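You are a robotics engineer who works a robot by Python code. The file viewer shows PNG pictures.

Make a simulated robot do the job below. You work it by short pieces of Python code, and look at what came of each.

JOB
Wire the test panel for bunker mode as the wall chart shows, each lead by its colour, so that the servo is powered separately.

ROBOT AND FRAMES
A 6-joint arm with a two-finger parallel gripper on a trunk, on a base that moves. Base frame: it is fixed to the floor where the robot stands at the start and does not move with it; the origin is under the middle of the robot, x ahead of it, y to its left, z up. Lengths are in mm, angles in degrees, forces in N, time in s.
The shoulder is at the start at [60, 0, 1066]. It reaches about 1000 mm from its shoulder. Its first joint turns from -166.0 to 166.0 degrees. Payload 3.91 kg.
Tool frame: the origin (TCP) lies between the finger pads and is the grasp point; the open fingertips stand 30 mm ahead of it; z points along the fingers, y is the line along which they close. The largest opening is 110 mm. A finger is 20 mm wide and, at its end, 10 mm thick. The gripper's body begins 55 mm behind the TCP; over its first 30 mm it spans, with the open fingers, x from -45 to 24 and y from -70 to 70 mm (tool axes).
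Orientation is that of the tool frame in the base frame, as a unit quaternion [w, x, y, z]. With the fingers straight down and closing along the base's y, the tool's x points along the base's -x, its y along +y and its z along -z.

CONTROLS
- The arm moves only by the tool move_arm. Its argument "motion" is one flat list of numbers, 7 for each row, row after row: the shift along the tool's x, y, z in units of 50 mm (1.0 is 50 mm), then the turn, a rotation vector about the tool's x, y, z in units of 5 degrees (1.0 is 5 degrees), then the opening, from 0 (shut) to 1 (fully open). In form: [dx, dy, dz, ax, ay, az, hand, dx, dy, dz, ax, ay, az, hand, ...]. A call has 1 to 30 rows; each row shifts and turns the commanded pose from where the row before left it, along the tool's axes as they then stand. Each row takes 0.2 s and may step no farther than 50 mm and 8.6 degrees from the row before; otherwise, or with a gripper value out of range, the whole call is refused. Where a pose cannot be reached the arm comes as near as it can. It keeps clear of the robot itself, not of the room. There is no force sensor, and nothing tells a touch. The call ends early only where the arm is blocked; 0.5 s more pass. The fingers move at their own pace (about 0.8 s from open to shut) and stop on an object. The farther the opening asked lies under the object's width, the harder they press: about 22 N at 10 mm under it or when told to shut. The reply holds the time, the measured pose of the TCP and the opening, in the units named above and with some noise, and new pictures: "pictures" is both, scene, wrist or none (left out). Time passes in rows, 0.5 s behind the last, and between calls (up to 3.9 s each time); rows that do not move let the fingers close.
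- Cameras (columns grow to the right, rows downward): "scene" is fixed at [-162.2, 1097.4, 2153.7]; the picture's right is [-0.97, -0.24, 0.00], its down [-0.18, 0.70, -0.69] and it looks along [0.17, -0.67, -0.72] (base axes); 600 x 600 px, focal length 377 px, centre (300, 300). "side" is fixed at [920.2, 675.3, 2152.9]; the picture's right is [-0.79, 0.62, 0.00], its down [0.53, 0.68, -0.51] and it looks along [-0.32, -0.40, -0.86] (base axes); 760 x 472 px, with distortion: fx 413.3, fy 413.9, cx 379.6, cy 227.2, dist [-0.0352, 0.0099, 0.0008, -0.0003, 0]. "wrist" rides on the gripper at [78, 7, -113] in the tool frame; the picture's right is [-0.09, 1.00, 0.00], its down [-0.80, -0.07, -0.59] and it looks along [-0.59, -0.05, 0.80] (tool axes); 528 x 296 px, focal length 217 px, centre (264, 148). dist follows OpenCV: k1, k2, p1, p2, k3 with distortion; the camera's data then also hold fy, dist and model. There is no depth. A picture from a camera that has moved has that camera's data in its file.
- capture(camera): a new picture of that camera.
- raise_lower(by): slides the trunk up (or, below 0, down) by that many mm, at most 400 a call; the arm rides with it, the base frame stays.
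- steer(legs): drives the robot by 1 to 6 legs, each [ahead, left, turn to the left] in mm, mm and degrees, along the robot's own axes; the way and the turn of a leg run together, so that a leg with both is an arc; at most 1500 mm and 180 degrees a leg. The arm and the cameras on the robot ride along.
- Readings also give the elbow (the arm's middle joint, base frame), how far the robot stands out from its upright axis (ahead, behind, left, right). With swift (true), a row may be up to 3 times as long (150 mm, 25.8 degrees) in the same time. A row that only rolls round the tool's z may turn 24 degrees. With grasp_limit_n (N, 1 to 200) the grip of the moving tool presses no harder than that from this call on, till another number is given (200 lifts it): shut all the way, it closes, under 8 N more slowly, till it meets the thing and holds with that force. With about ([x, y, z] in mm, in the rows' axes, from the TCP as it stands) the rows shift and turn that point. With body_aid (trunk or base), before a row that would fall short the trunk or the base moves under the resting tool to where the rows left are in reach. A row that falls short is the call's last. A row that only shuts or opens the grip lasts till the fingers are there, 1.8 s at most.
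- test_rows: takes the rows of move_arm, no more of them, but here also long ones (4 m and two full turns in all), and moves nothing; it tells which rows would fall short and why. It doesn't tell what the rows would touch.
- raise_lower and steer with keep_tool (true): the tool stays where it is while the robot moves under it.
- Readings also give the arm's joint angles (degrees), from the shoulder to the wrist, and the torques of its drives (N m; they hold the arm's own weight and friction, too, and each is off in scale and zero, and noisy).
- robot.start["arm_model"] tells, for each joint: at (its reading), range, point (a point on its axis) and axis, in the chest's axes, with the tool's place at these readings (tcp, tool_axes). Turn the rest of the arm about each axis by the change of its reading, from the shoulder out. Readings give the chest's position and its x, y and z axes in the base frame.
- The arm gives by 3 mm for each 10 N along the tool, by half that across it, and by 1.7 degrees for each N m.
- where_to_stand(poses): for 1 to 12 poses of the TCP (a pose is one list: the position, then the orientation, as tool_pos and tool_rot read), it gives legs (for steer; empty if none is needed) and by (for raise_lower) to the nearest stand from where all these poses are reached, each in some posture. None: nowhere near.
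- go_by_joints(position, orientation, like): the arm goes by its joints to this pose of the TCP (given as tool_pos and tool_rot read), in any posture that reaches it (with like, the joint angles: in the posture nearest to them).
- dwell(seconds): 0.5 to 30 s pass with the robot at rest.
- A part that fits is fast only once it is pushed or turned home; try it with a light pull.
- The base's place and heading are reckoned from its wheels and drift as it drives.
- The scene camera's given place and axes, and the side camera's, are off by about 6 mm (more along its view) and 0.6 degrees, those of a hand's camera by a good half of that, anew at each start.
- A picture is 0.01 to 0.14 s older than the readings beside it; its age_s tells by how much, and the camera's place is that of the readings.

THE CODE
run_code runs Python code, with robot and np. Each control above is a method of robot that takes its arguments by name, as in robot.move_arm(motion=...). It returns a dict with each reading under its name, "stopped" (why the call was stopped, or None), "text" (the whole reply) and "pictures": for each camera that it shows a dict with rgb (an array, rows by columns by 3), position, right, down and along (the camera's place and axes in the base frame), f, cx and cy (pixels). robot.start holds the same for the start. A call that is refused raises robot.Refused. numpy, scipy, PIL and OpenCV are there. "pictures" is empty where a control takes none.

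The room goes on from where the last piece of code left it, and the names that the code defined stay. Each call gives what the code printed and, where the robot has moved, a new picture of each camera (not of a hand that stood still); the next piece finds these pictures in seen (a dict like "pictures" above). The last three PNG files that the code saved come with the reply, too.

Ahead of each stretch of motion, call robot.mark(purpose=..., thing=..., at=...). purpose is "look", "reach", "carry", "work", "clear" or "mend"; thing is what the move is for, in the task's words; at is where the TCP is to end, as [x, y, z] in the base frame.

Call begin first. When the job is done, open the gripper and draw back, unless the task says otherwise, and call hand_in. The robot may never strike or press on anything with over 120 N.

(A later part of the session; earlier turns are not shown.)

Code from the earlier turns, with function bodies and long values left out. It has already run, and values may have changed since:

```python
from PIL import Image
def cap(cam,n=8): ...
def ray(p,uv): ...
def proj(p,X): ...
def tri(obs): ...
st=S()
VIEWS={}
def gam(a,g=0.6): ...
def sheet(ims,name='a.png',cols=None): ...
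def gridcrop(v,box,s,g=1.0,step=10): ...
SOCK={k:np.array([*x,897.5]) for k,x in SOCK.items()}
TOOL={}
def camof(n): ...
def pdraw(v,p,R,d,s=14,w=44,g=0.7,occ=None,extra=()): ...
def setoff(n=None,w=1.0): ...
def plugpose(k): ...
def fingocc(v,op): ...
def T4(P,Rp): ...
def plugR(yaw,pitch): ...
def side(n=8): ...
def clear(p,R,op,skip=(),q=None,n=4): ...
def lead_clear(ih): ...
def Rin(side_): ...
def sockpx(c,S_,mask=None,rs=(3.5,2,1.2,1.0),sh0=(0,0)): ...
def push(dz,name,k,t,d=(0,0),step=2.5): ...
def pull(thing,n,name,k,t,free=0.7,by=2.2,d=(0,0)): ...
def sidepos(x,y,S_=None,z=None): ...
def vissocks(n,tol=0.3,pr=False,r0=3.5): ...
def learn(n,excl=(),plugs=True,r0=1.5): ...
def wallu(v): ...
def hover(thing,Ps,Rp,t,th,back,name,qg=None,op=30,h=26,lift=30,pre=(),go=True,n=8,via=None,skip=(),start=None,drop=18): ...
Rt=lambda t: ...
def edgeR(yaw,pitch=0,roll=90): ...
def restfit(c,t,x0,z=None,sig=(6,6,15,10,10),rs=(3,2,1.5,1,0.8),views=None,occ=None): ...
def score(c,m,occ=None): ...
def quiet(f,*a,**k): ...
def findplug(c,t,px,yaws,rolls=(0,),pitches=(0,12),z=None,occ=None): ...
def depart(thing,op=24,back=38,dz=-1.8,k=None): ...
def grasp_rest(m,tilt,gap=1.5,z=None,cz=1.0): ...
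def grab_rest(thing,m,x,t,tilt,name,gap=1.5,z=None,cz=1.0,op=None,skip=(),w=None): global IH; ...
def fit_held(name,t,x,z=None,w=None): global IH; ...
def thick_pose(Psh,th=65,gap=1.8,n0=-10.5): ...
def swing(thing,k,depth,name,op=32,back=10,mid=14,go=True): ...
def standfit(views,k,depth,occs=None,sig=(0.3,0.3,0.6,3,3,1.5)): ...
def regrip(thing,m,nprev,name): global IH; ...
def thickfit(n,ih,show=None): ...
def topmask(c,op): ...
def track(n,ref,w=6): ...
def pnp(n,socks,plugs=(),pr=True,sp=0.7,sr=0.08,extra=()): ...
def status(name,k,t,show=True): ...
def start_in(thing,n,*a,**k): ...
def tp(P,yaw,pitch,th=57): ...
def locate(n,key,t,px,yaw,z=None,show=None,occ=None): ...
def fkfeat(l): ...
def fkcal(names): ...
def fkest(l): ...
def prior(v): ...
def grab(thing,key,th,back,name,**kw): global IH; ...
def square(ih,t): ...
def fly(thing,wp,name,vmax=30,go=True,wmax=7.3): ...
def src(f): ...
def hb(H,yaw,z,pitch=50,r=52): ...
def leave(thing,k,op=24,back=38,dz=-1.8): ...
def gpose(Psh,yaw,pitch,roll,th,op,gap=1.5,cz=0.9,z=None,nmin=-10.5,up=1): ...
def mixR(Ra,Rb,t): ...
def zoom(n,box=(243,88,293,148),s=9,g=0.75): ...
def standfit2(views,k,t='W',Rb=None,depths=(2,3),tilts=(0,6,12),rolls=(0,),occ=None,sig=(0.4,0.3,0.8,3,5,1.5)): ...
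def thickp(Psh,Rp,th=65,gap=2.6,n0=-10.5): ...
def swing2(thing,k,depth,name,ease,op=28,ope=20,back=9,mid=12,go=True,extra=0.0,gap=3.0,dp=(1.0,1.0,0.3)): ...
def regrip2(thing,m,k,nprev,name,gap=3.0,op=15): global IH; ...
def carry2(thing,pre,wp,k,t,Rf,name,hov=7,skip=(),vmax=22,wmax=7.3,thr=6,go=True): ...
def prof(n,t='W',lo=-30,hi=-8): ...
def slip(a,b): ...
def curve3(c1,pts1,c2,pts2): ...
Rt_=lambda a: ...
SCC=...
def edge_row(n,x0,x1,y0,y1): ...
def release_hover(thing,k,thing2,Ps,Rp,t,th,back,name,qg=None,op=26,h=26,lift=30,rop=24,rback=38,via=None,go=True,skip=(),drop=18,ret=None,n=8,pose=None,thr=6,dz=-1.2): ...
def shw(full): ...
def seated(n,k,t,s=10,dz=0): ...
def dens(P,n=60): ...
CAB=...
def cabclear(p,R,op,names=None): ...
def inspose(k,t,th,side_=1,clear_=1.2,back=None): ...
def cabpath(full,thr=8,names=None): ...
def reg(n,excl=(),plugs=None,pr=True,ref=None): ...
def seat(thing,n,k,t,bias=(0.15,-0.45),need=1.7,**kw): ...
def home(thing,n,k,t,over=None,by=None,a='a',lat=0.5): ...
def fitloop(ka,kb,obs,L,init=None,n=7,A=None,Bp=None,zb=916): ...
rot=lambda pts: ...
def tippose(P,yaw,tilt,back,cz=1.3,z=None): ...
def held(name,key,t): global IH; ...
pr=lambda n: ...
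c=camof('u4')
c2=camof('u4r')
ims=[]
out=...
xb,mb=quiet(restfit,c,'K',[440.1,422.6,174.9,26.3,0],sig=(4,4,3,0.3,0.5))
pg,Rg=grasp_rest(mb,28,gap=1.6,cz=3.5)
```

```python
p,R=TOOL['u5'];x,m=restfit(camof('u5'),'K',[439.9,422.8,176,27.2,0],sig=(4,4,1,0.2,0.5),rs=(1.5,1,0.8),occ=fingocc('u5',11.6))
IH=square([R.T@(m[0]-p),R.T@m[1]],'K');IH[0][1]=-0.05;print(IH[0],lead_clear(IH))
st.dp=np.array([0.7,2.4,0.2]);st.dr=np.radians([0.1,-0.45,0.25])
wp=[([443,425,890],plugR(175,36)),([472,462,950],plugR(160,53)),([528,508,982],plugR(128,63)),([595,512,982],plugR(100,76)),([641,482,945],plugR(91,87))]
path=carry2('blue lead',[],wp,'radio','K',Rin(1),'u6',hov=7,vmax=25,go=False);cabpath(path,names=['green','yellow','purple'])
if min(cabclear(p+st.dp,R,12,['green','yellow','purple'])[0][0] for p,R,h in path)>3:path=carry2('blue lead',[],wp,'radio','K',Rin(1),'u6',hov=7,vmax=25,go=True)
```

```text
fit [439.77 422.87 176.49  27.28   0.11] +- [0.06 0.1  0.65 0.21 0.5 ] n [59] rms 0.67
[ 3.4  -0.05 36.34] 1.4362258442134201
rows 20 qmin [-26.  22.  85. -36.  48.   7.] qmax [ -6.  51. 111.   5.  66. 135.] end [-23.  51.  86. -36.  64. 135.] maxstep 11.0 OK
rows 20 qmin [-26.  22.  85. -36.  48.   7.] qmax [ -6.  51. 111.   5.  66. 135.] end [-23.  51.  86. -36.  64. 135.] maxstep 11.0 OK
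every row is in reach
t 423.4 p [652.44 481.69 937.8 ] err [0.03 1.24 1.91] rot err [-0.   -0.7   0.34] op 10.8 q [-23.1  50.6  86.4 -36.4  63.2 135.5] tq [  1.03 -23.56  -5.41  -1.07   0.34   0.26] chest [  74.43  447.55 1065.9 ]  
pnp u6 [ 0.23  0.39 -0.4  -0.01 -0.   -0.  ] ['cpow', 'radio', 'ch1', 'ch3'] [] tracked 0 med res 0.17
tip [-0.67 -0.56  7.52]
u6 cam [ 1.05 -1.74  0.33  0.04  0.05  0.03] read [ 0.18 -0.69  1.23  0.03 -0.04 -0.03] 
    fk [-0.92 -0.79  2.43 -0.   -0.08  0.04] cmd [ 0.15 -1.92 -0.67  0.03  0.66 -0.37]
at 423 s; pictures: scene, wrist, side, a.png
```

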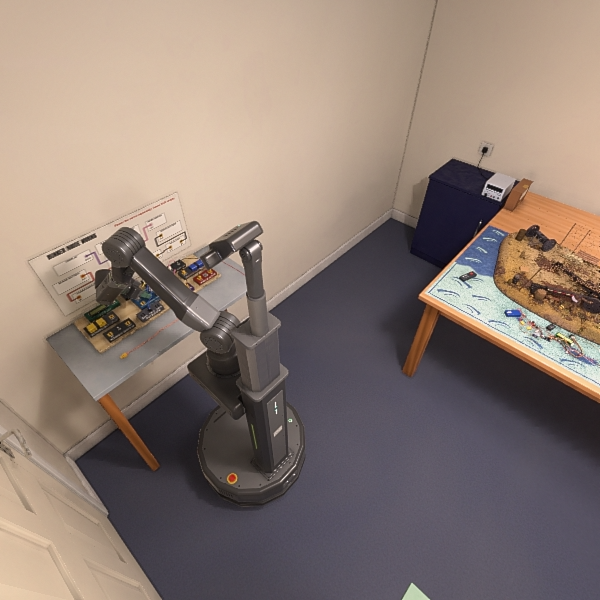

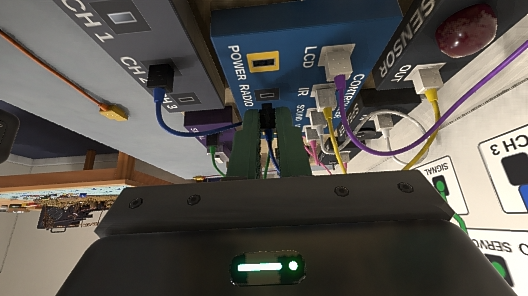

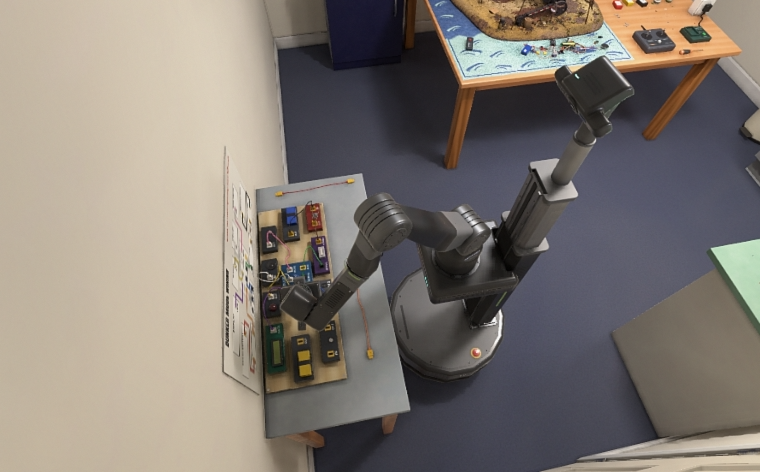

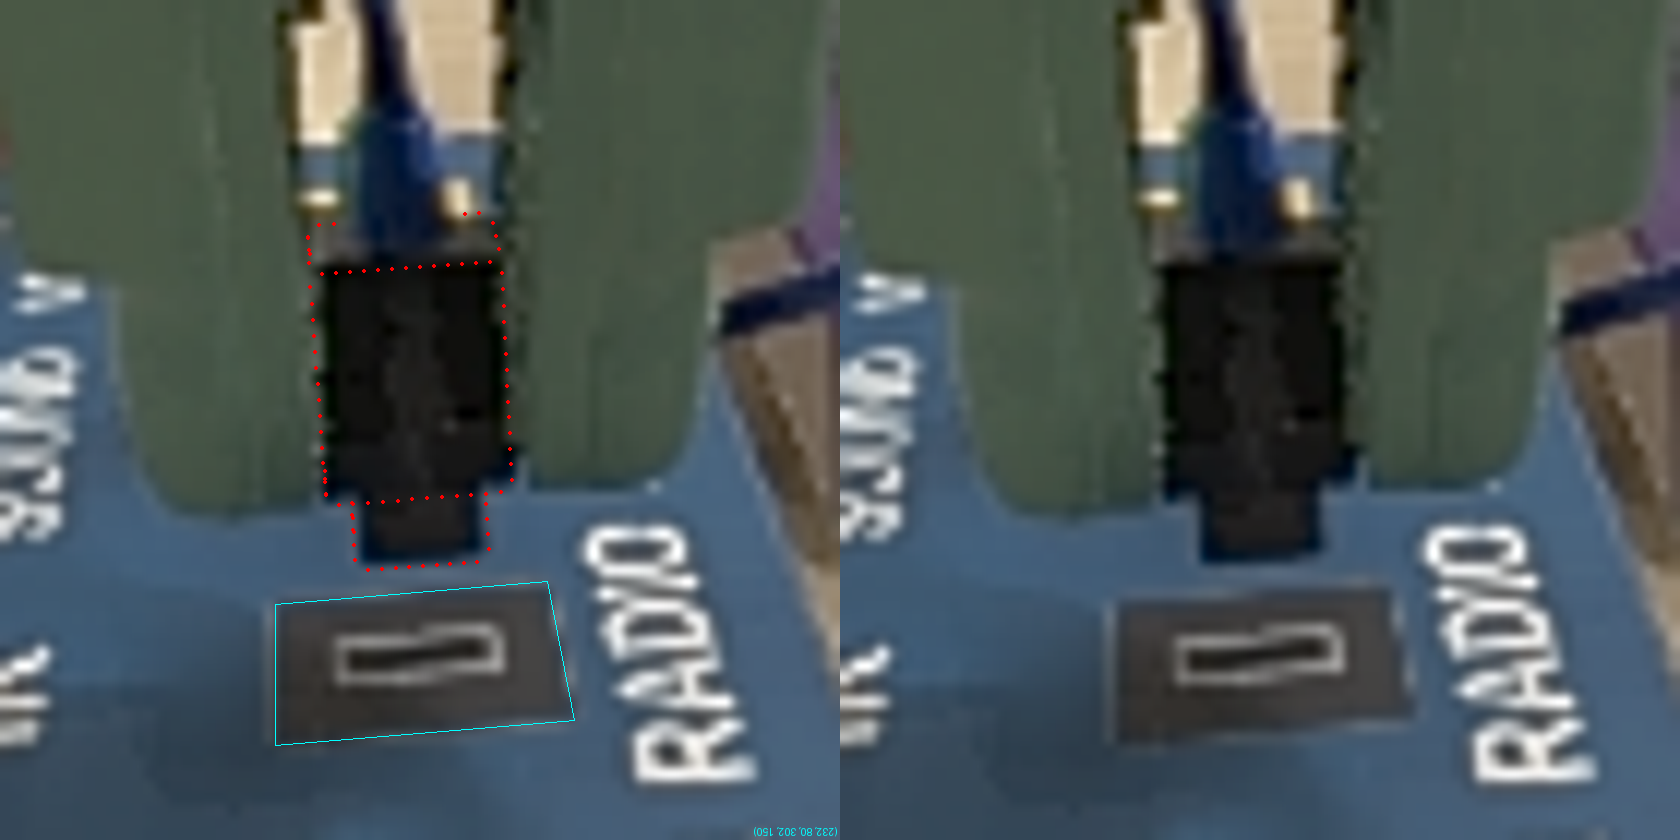

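```python
c=camof('u6');sd=side(10);sc=dict(SCC,rgb=cap('scene',10)['rgb'])
for q in((243,123.5),(220,131),(200,135)):
    d=ray(c,q);d=d[1] if isinstance(d,tuple) else d
    print(q,[(c['position']+d*(v-c['position'][1])/d[1]).round() for v in(480,465,455,445,430)])
sheet([gridcrop(sd,(270,245,350,325),10,0.7),gridcrop(VIEWS['u6'],(150,70,330,185),6,0.6)])
```

```text
(243, 123.5) [array([636., 480., 921.]), array([633., 465., 914.]), array([632., 455., 909.]), array([630., 445., 904.]), array([628., 430., 897.])]
(220, 131) [array([620., 480., 925.]), array([616., 465., 919.]), array([613., 455., 914.]), array([610., 445., 910.]), array([606., 430., 903.])]
(200, 135) [array([606., 480., 927.]), array([600., 465., 921.]), array([597., 455., 916.]), array([593., 445., 912.]), array([587., 430., 905.])]
at 423 s; pictures: none, as the robot has not moved
```

```python
gridcrop(sd,(270,245,350,325),11,0.7).save('a.png');gridcrop(VIEWS['u6'],(140,60,340,185),8,0.55).save('b.png')
```

```text
at 423 s; pictures: a.png, b.png
```

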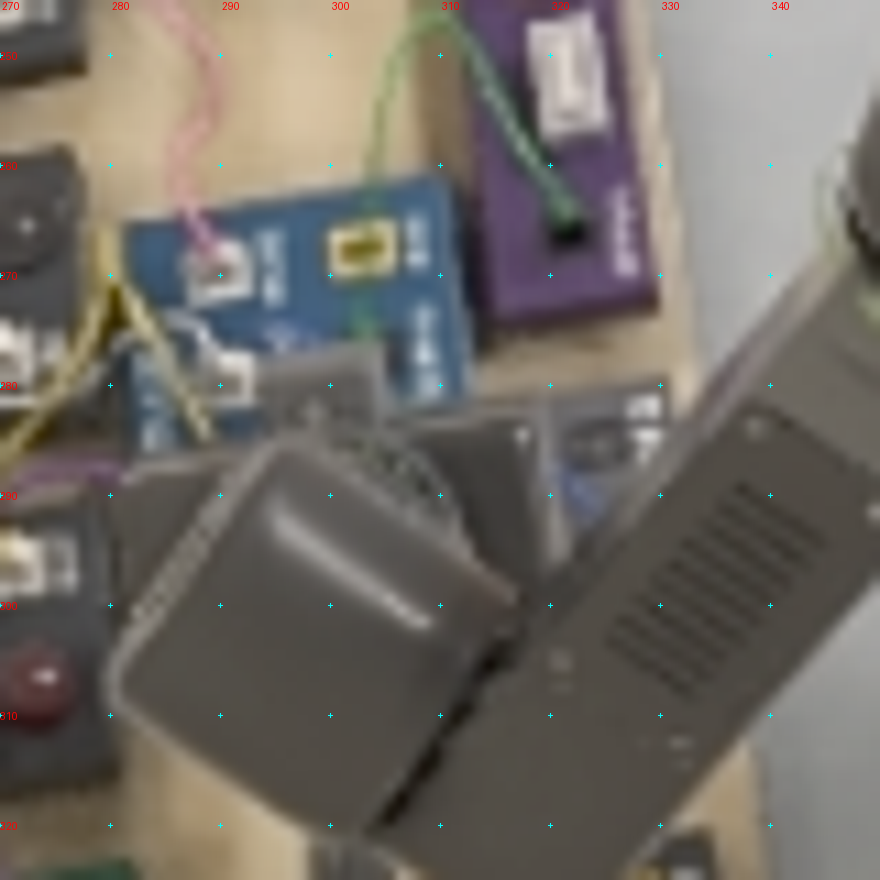

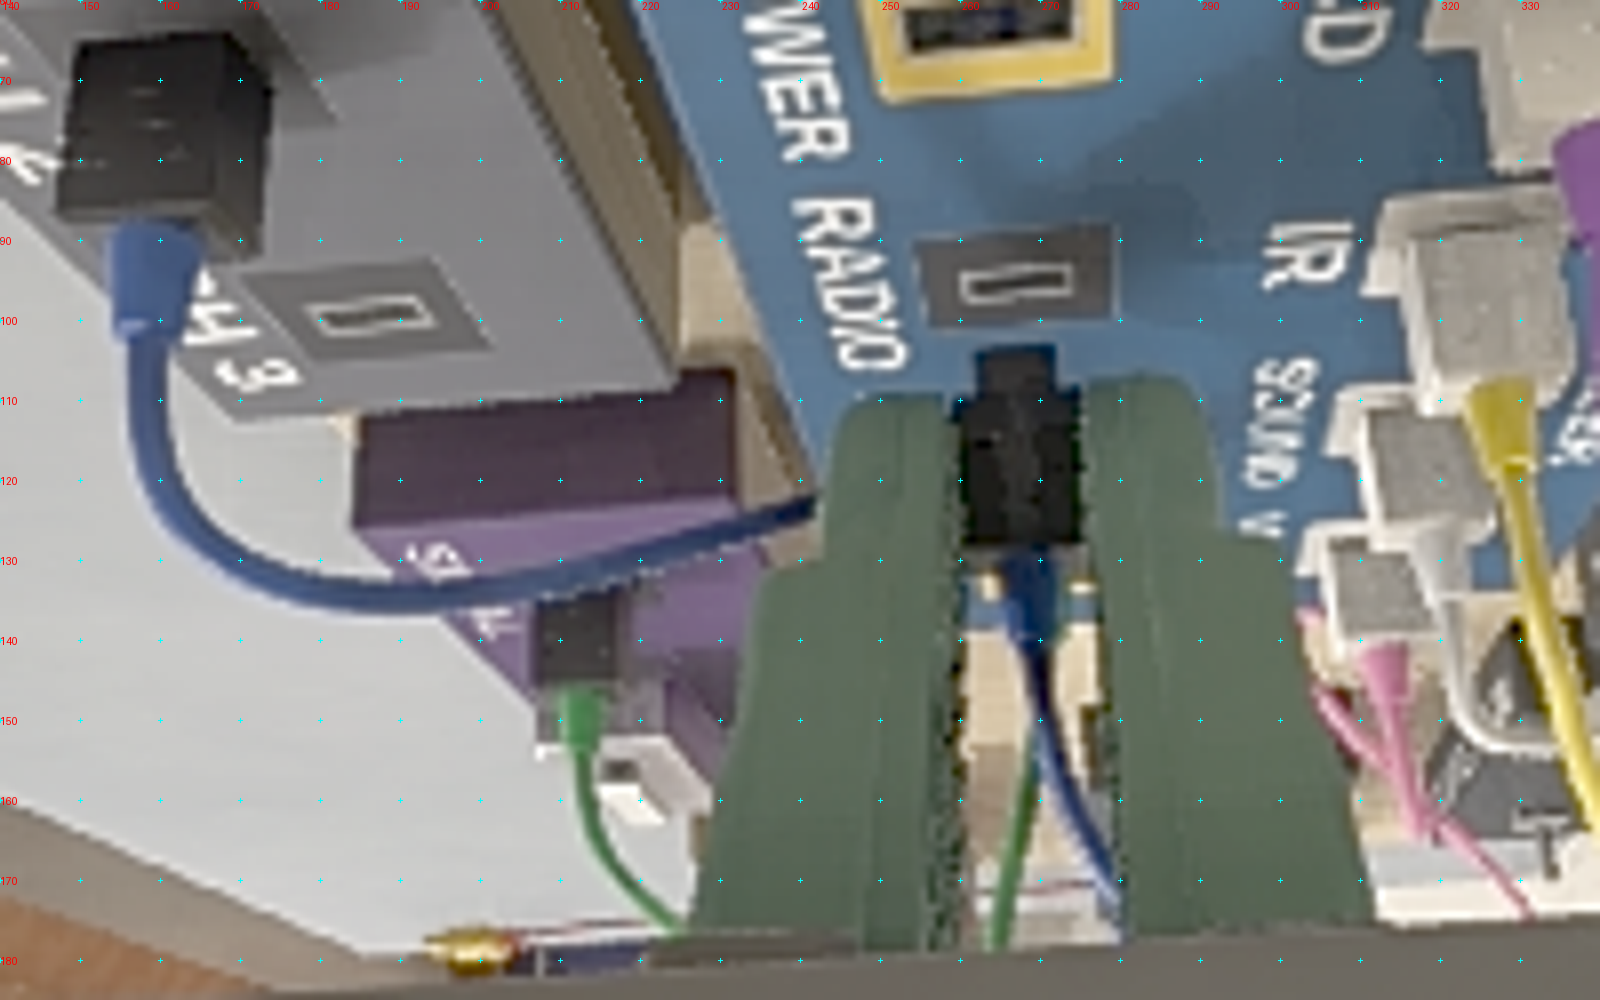

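```python
print(seat('blue lead','u6','radio','K',bias=(-0.2,-0.3),need=1.2,lat=0.3,over=6.0))
```

```text
t 424.6 p [651.85 482.16 927.7 ] err [-1.04  1.45  3.12] rot err [-0.17 -0.69  0.5 ] op 10.8 q [-23.1  51.8  86.3 -36.9  62.4 136.3] tq [  0.97 -21.38  -4.69  -0.45   0.14   0.24] chest [  73.99  447.09 1065.9 ]  
pnp u6a [ 0.2   0.95  0.16 -0.   -0.   -0.  ] ['cpow', 'ch1', 'ch3'] [] tracked 18 med res 0.03
tip [ 0.13  0.61 -2.06] lag [0.14 2.93 2.37]
plug in hand (0.0, np.float64(0.63), np.float64(0.63))
t 425.5 p [652.47 482.27 923.8 ] err [-0.41  1.85  7.47] rot err [-0.47 -0.76  0.53] op 10.8 q [-23.1  52.4  86.2 -37.2  62.2 136.7] tq [  1.66 -16.3   -3.24   0.33  -0.81   0.26] chest [  72.2   447.27 1066.5 ]  
pnp u6b [-0.29  1.35  0.27  0.01  0.01  0.  ] ['cpow', 'ch1', 'ch3'] [] tracked 17 med res 0.05
tip [ 0.24  0.77 -5.76] lag [0.25 3.53 6.84]
plug in hand (0.1, np.float64(0.9), np.float64(0.89))
t 426.1 p [652.61 482.   924.2 ] err [-0.28  1.29  0.3 ] rot err [ 0.02 -0.59  0.68] op 10.8 q [-23.1  52.   86.3 -36.7  62.1 136.2] tq [  1.62 -25.52  -5.02  -1.04   0.85   0.16] chest [  74.18  446.74 1065.3 ]  
pnp u6c [ 0.32  0.64 -0.39 -0.04 -0.04 -0.07] ['cpow', 'ch1', 'ch3'] [] tracked 18 med res 0.07
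tip [ 0.26  0.79 -5.84] lag [ 0.32  2.98 -0.68]
panel (array([ 0.  , -0.38]), 0.98) plug (array([0., 0.]), 0.99)
HOME
True
at 426 s; pictures: scene, wrist, side, a.png
```

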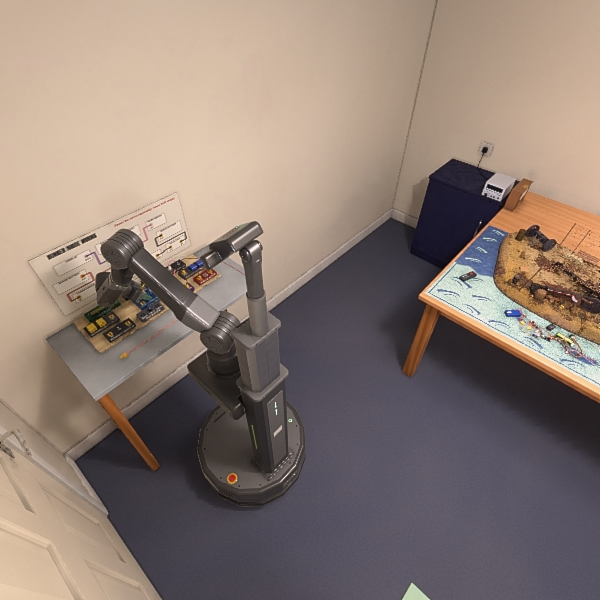

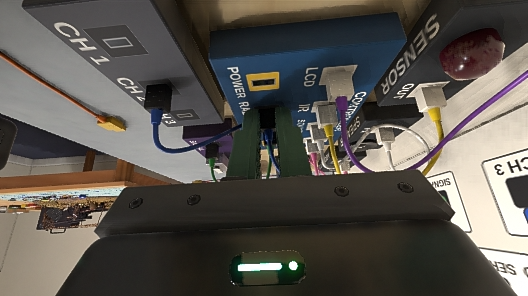

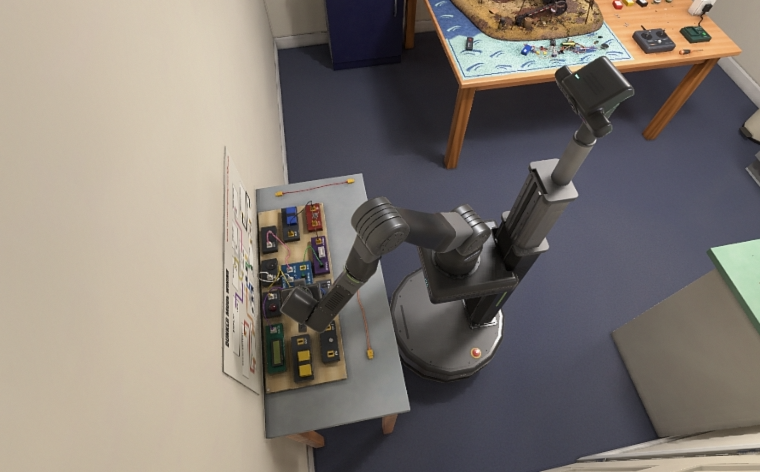

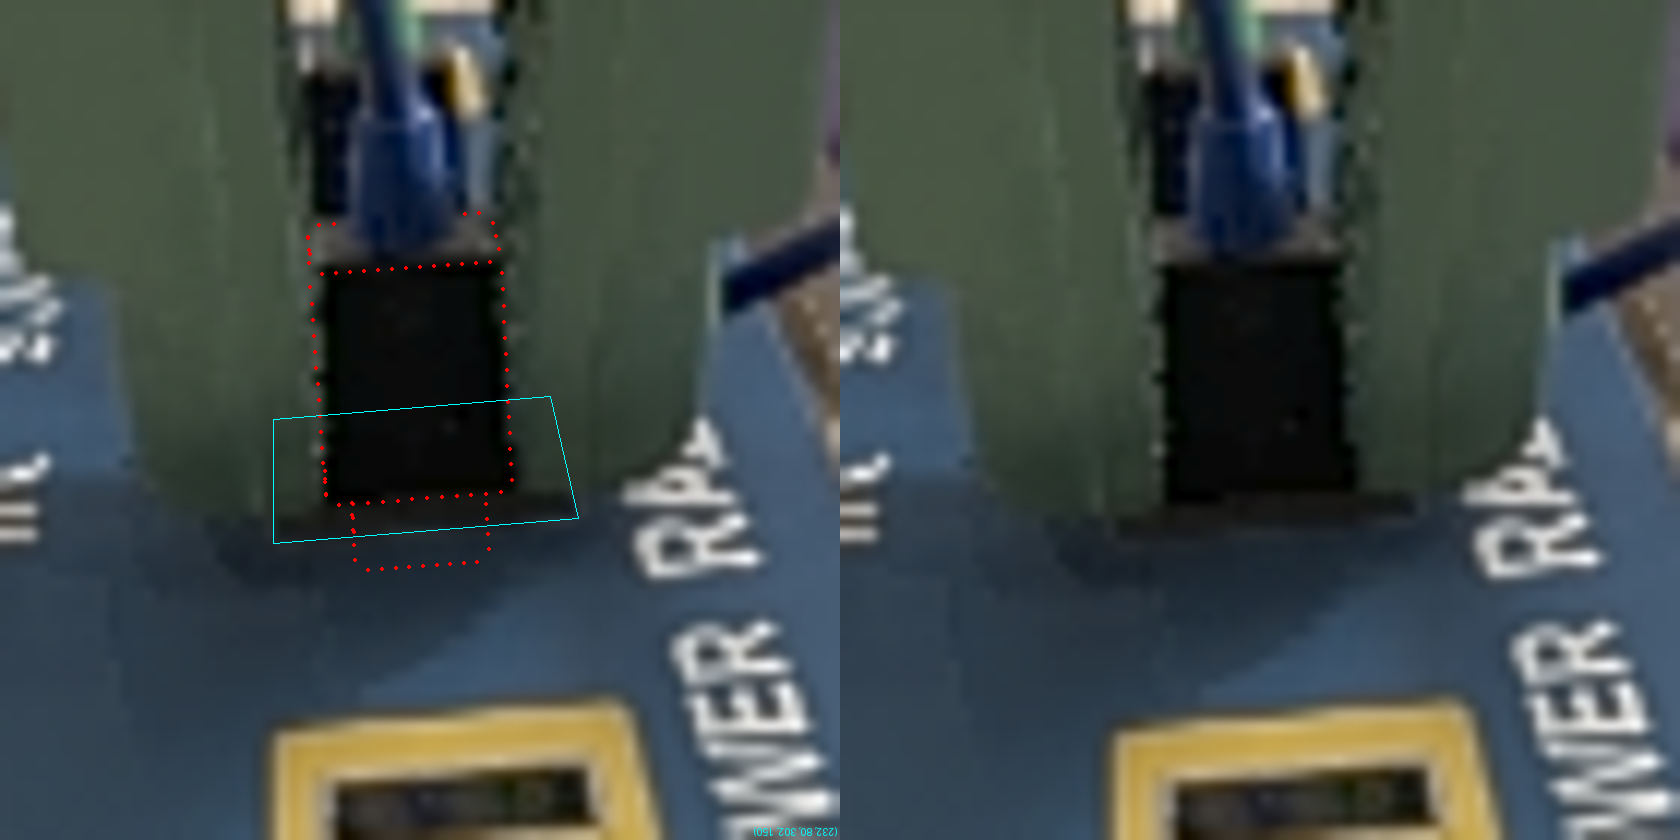

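```python
CAB['blue']=dens([(590,505,916),(597,495,932),(615,470,920),(635,447,905),(665,438,912),(678,432,940),(668,440,958),(655,458,942),(653,465,916)])
st.dp=np.array([0.4,0.4,-0.3]);st.dr=np.radians([-0.1,-0.45,0.2])
Ps,Rp,d=plugpose('org_l')
kw=dict(op=28,rop=22,rback=44,via=(-10,20,35),dz=-1.2)
full=release_hover('blue lead','radio','orange lead',Ps,Rp,'Y',55,13,'o1_',go=False,**kw);cabpath(full,thr=12)
worst=min(cabclear(p+st.dp,R,22)[0][0] for p,R,h in full[3:]);print(worst)
if worst>8:
    full=release_hover('blue lead','radio','orange lead',Ps,Rp,'Y',55,13,'o1_',go=True,**kw)
    Image.fromarray(gam(VIEWS['o1_r']['rgb'],0.8)).resize((1584,888),Image.BICUBIC).rotate(180).save('a.png')
    sd=side(10);sc=dict(SCC,rgb=cap('scene',10)['rgb']);print(proj(camof('o1_'),Ps+[0,0,3]))
    sheet([gridcrop(sd,(260,235,350,325),10,0.8),gridcrop(sc,(110,255,200,345),10,0.8)],'b.png')
```

```text
postures [array([-14.,  46., 104.,  81.,  54.,  37.]), array([ -13.,   49.,  123.,  -84.,  -54., -170.])] grasp clearance [(0.8, 'fing', 'table'), (20.9, 'motor', 'table'), (34.4, 'body', 'sw'), (37.1, 'body', 'board')]
rows 19 qmin [-26.  41.  76. -36.  54.  37.] qmax [-14.  53. 104.  81.  81. 136.] end [-14.  46. 104.  81.  54.  37.] maxstep 12.0 OK
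  near (0, [(1.5, 'fing', 'ctl')])
  near (1, [(1.4, 'fing', 'ctl')])
  cable 0 [(np.float64(5.9), 'fL', 'blue', [653.0, 465.0, 916.0])]
  cable 1 [(np.float64(5.4), 'fR', 'blue', [628.0, 452.0, 907.0])]
  cable 2 [(np.float64(11.2), 'fL', 'blue', [653.0, 465.0, 920.0])]
21.0
postures [array([-14.,  46., 104.,  81.,  54.,  37.]), array([ -13.,   49.,  123.,  -84.,  -54., -170.])] grasp clearance [(0.8, 'fing', 'table'), (20.9, 'motor', 'table'), (34.4, 'body', 'sw'), (37.1, 'body', 'board')]
rows 19 qmin [-26.  41.  76. -36.  54.  37.] qmax [-14.  53. 104.  81.  81. 136.] end [-14.  46. 104.  81.  54.  37.] maxstep 12.0 OK
  near (0, [(1.5, 'fing', 'ctl')])
  near (1, [(1.4, 'fing', 'ctl')])
every row is in reach 19
t 427.8 p [652.11 505.39 959.7 ] err [-1.52 -0.53  0.94] rot err [ 0.18 -0.61  0.51] op 22.1 q [-25.6  49.   84.2 -34.1  67.2 134.4] tq [  1.45 -23.58  -6.54  -1.07   0.48   0.15] chest [  74.    446.64 1065.6 ]  
t 431.6 p [478.23 682.28 912.  ] err [-2.05  1.12 -0.07] rot err [-0.04 -0.54  0.34] op 28.4 q [-13.8  46.2 104.4  80.8  54.3  36.1] tq [  0.96 -19.41  -3.09   0.16   0.77   0.27] chest [  73.83  446.33 1065.6 ]  
pnp o1_ [ 0.55 -0.44  0.26 -0.01 -0.03  0.04] ['swin'] ['org_l'] tracked 0 med res 0.15
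[[270.27 125.35]]
at 432 s; pictures: scene, wrist, side, a.png, b.png
```

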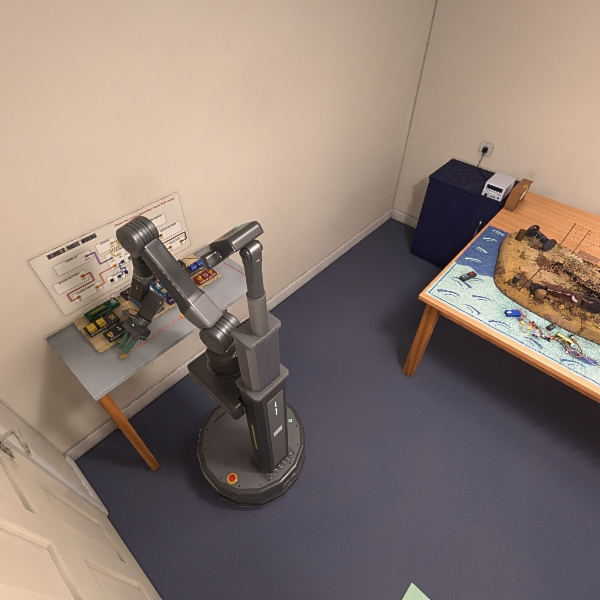

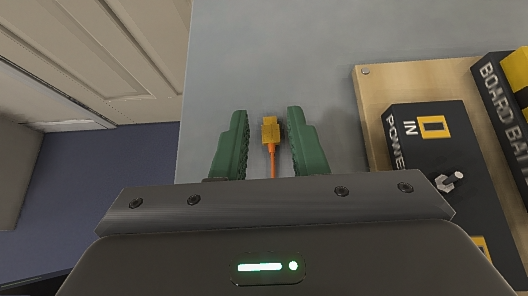

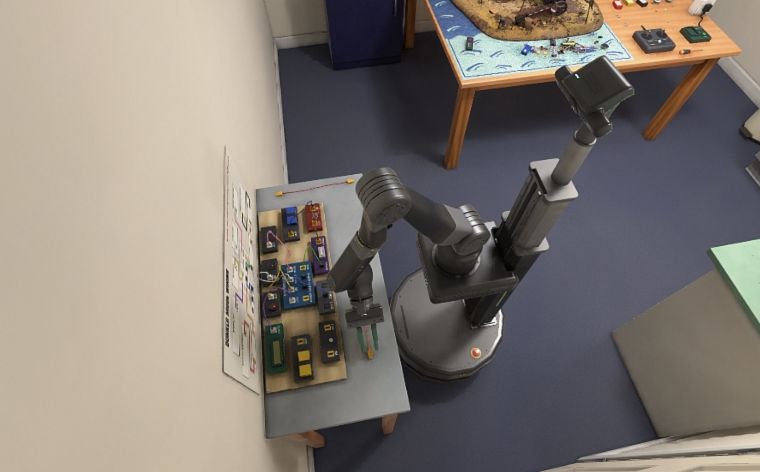

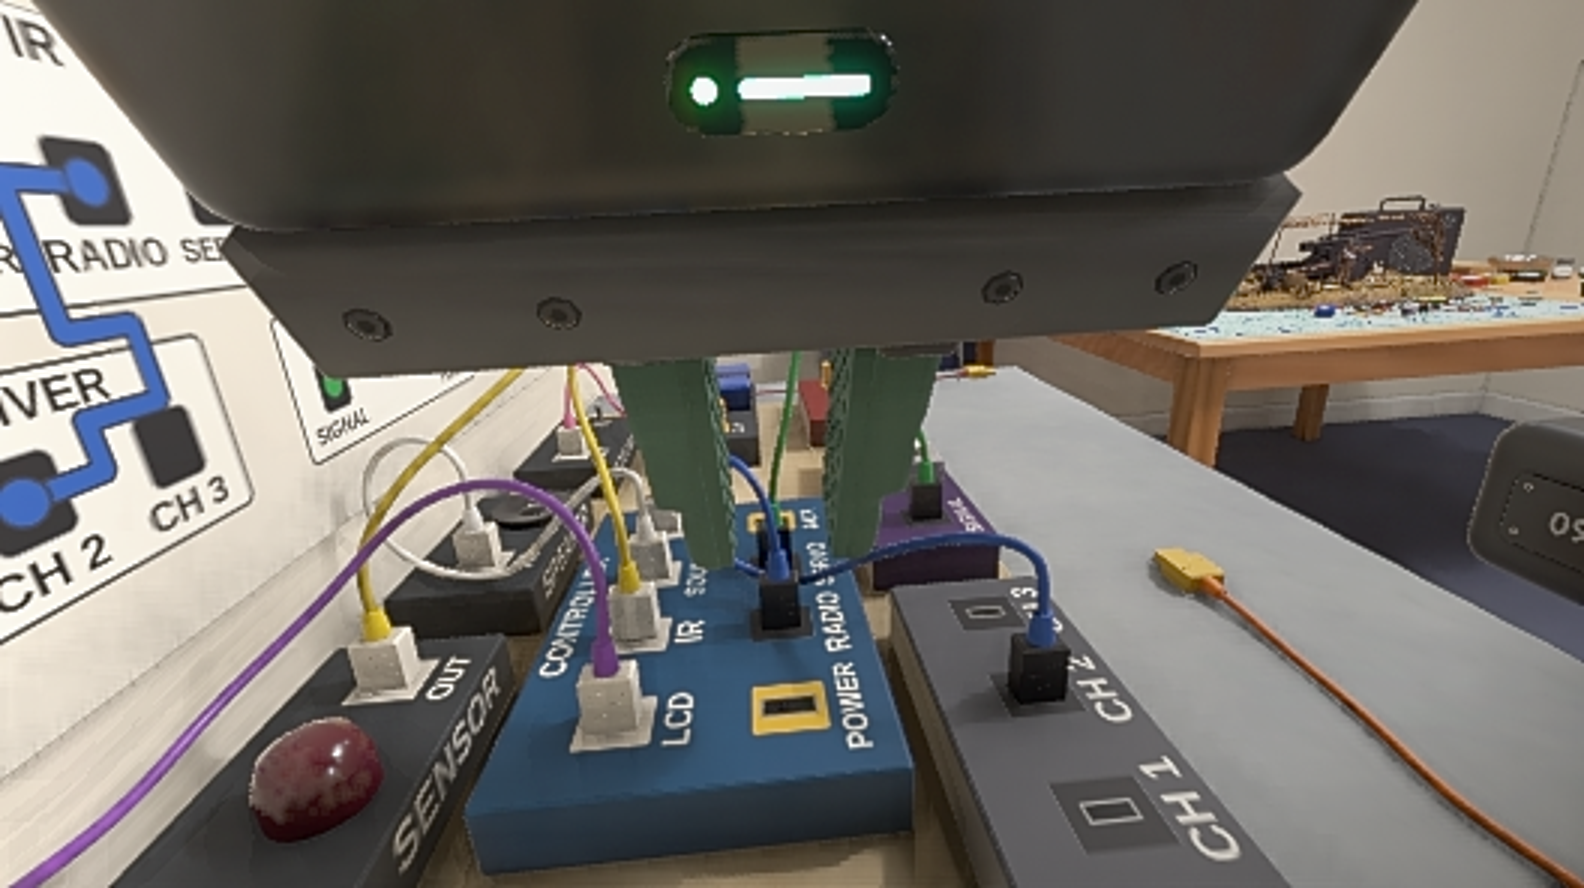

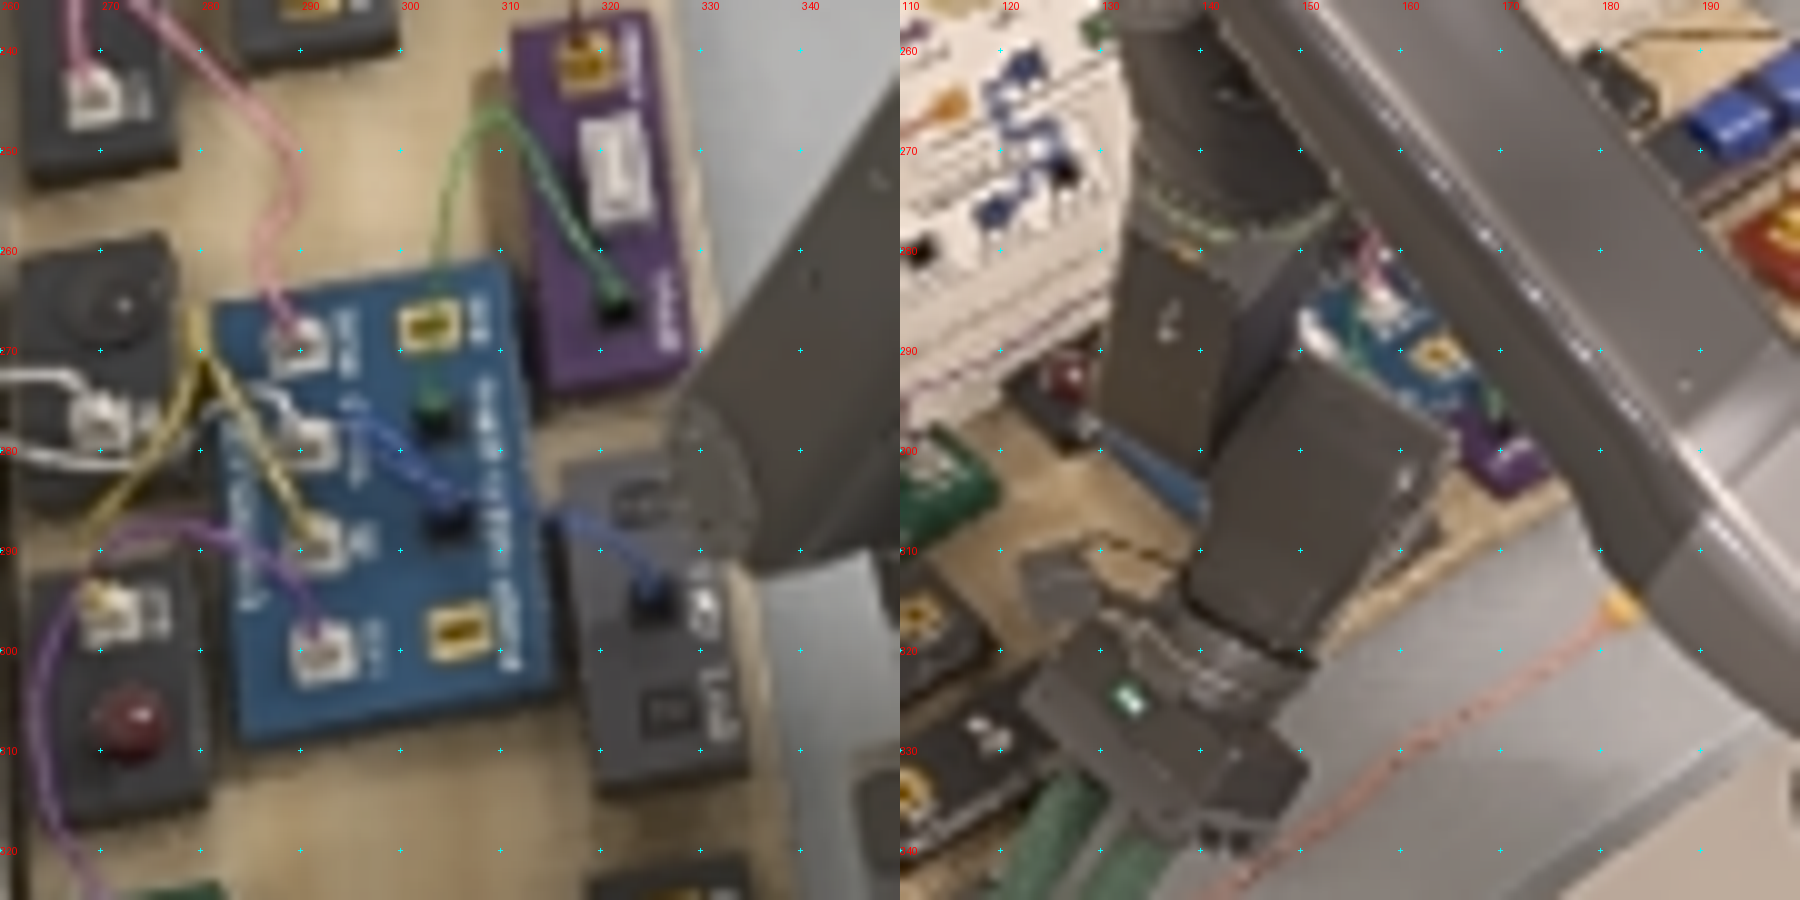

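```python
ims=[];x=locate('o1_','org_l','Y',(270.5,130),90.5,show=ims)
ims+=[gridcrop(VIEWS['o1_'],(425,160,475,205),9,0.8),gridcrop(VIEWS['b3'],(135,28,170,60),12,0.8)];sheet(ims,'b.png')
print(tri([(camof('o1_'),(459.5,174.5)),(camof('b3'),(150.5,43.8))]))
setoff('o1_');st.dp[2]+=0.3;grab('orange lead','org_l',55,13,'o2',clear_=1.2);IH=square(IH,'Y');print(lead_clear(IH),IH[0])
```

```text
org_l 0.66 [480.44 713.87  90.16]
(array([592.15, 656.15, 905.52]), [1.2454847372407931, 1.2454847372407865])
offset [-0.6  -0.06  0.33] [-0.02 -0.52  0.35]
grasp clearance [(1.3, 'fing', 'table'), (21.4, 'motor', 'table'), (35.0, 'body', 'sw'), (37.7, 'body', 'board')]
rows 5 qmin [-14.  48. 104.  82.  54.  33.] qmax [-13.  51. 104.  83.  54.  35.] end [-13.  51. 104.  83.  54.  33.] maxstep 2.0 OK
t 433.3 p [481.7  682.99 886.3 ] err [0.56 0.9  0.66] rot err [ 0.01 -0.46  0.33] op 14.6 q [-13.5  50.5 103.7  83.5  53.7  31.8] tq [  1.07 -21.4   -1.94   0.19   0.74   0.2 ] chest [  73.83  446.33 1065.6 ]  
true-target [ 0.49  0.51 -0.15]
pnp o2 [0. 0. 0. 0. 0. 0.] [] [] tracked 0 med res None
corner [480.96 701.4    1.07] [ 0.49  0.51 -0.15]
0.5 [480.7  714.45  90.31] [-0.27 -0.24 39.13] [-124.95   -0.13  179.83] finger over shoulder 1.597935649660554
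fit [ 0.03  0.01 -0.1  -0.21 -0.03] +- [0.18 0.08 0.31 1.14 0.34] n [82] rms 0.6
1.5970712036996493 [-0.27 -0.26 39.13]
at 433 s; pictures: scene, wrist, side, b.png, a.png
```

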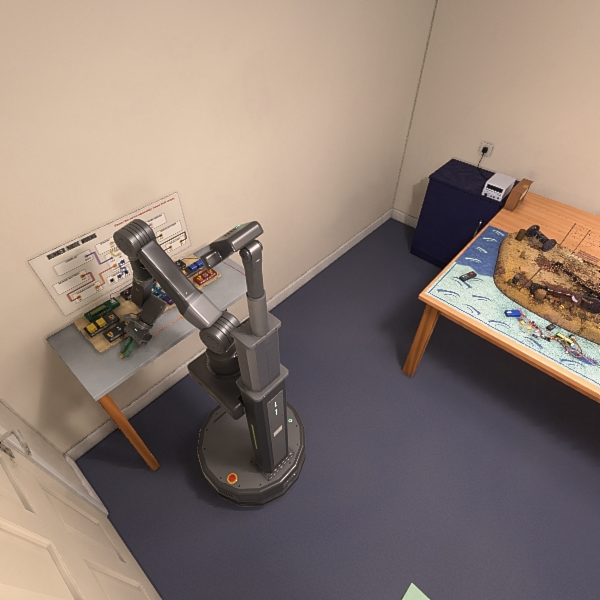

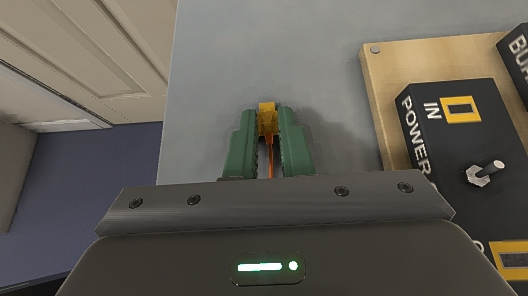

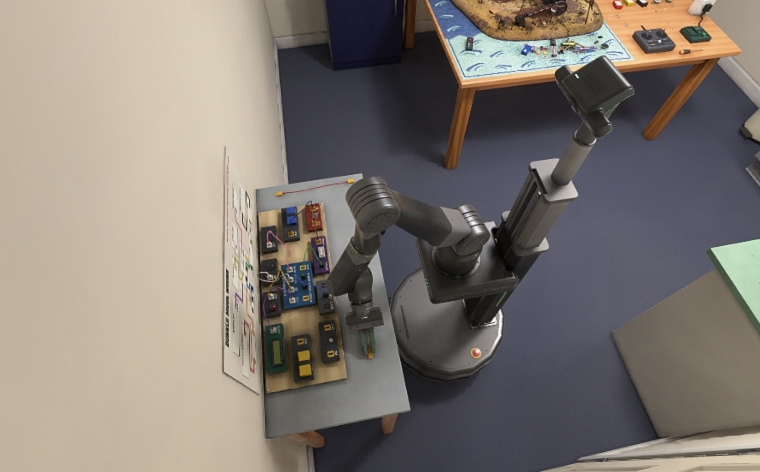

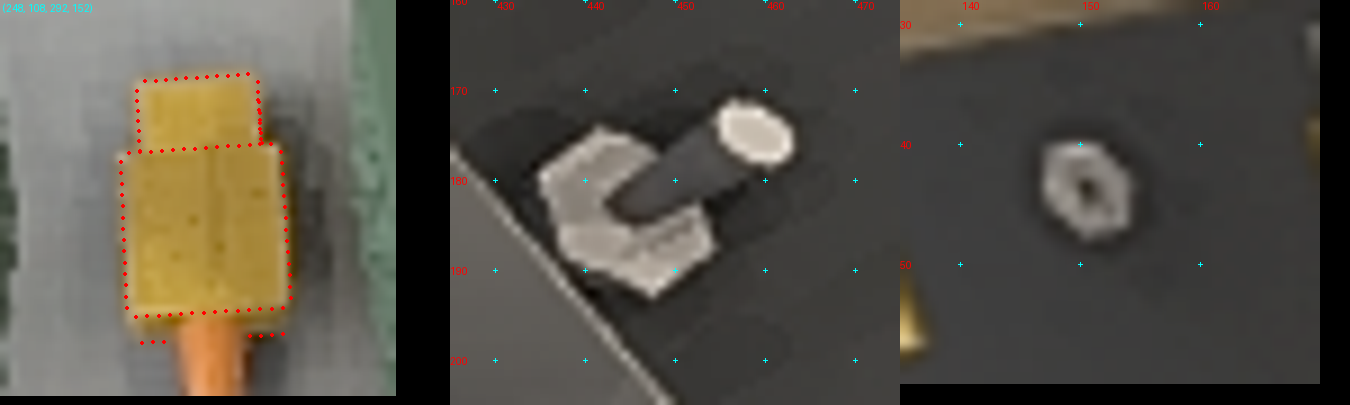

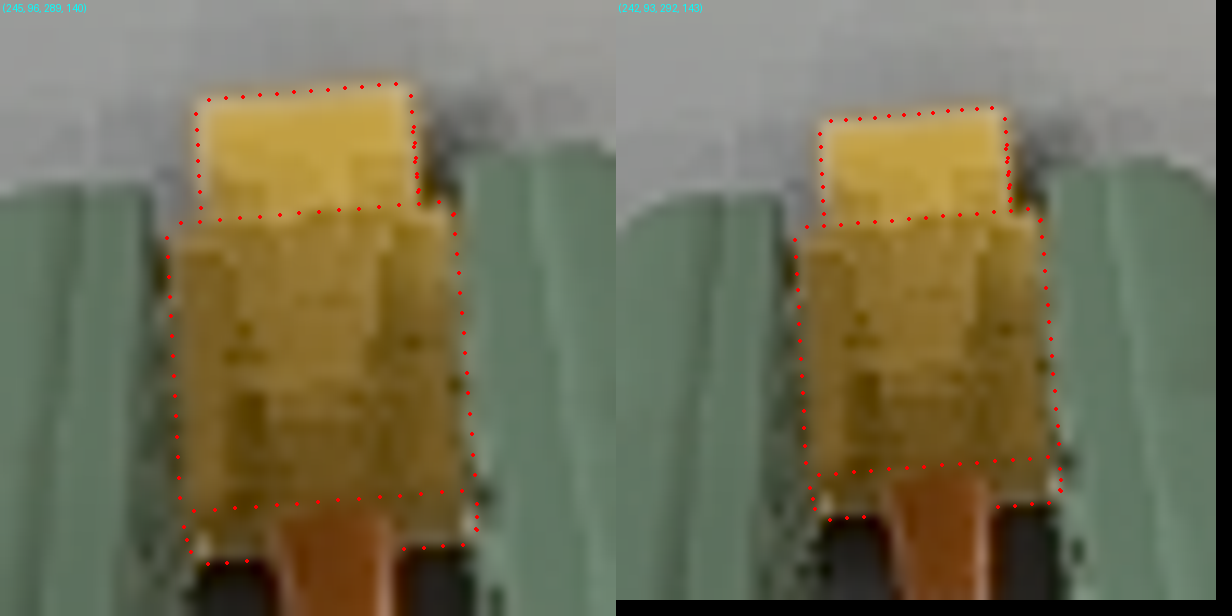

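```python
st.dp=np.array([0.0,2.2,0.5]);st.dr=np.radians([0.1,-0.5,0.3])
wp=[([483,709,888],plugR(90,12)),([503,672,935],plugR(90,45)),([553,628,955],plugR(89.5,77))]
path=carry2('orange lead',[],wp,'swout','Y',Rin(1),'o3',hov=7,vmax=24,go=False,thr=12);cabpath(path)
if min(cabclear(p+st.dp,R,12)[0][0] for p,R,h in path)>5:path=carry2('orange lead',[],wp,'swout','Y',Rin(1),'o3',hov=7,vmax=24,go=True)
print(clear(*T4(SOCK['swout'],Rin(1)),26))
```

```text
rows 16 qmin [-41.  31.  81. -27.  38.  39.] qmax [-16.  52. 104.  79.  74. 144.] end [-40.  52.  82. -27.  73. 144.] maxstep 16.0 OK
  near (0, [(11.8, 'fing', 'table')])
rows 16 qmin [-41.  31.  81. -27.  38.  39.] qmax [-16.  52. 104.  79.  74. 144.] end [-40.  52.  82. -27.  73. 144.] maxstep 16.0 OK
every row is in reach
t 436.9 p [596.46 632.3  938.5 ] err [-1.31  1.01  0.13] rot err [-0.06 -0.44  0.13] op 14.6 q [-40.1  51.6  82.3 -27.5  72.3 144.8] tq [  1.32 -25.26  -5.17  -0.99   0.42   0.19] chest [  73.86  447.13 1065.6 ]  
pnp o3 [-0.03  0.67 -0.7   0.01 -0.   -0.01] ['cpow', 'bb', 'swout'] [] tracked 0 med res 0.28
tip [-0.61 -1.13  6.12]
o3 cam [ 1.1  -1.22  1.69  0.09 -0.05  0.15] read [-0.69 -0.11  0.54 -0.09  0.17  0.  ] 
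    fk [-0.3  -1.58  2.66  0.03 -0.1  -0.  ] cmd [ 0.62 -1.12  0.41 -0.02  0.61 -0.12]
[(2.4, 'fing', 'sw'), (7.6, 'fing', 'swt'), (23.9, 'fing', 'board'), (33.3, 'fing', 'table')]
at 437 s; pictures: scene, wrist, side, a.png
```

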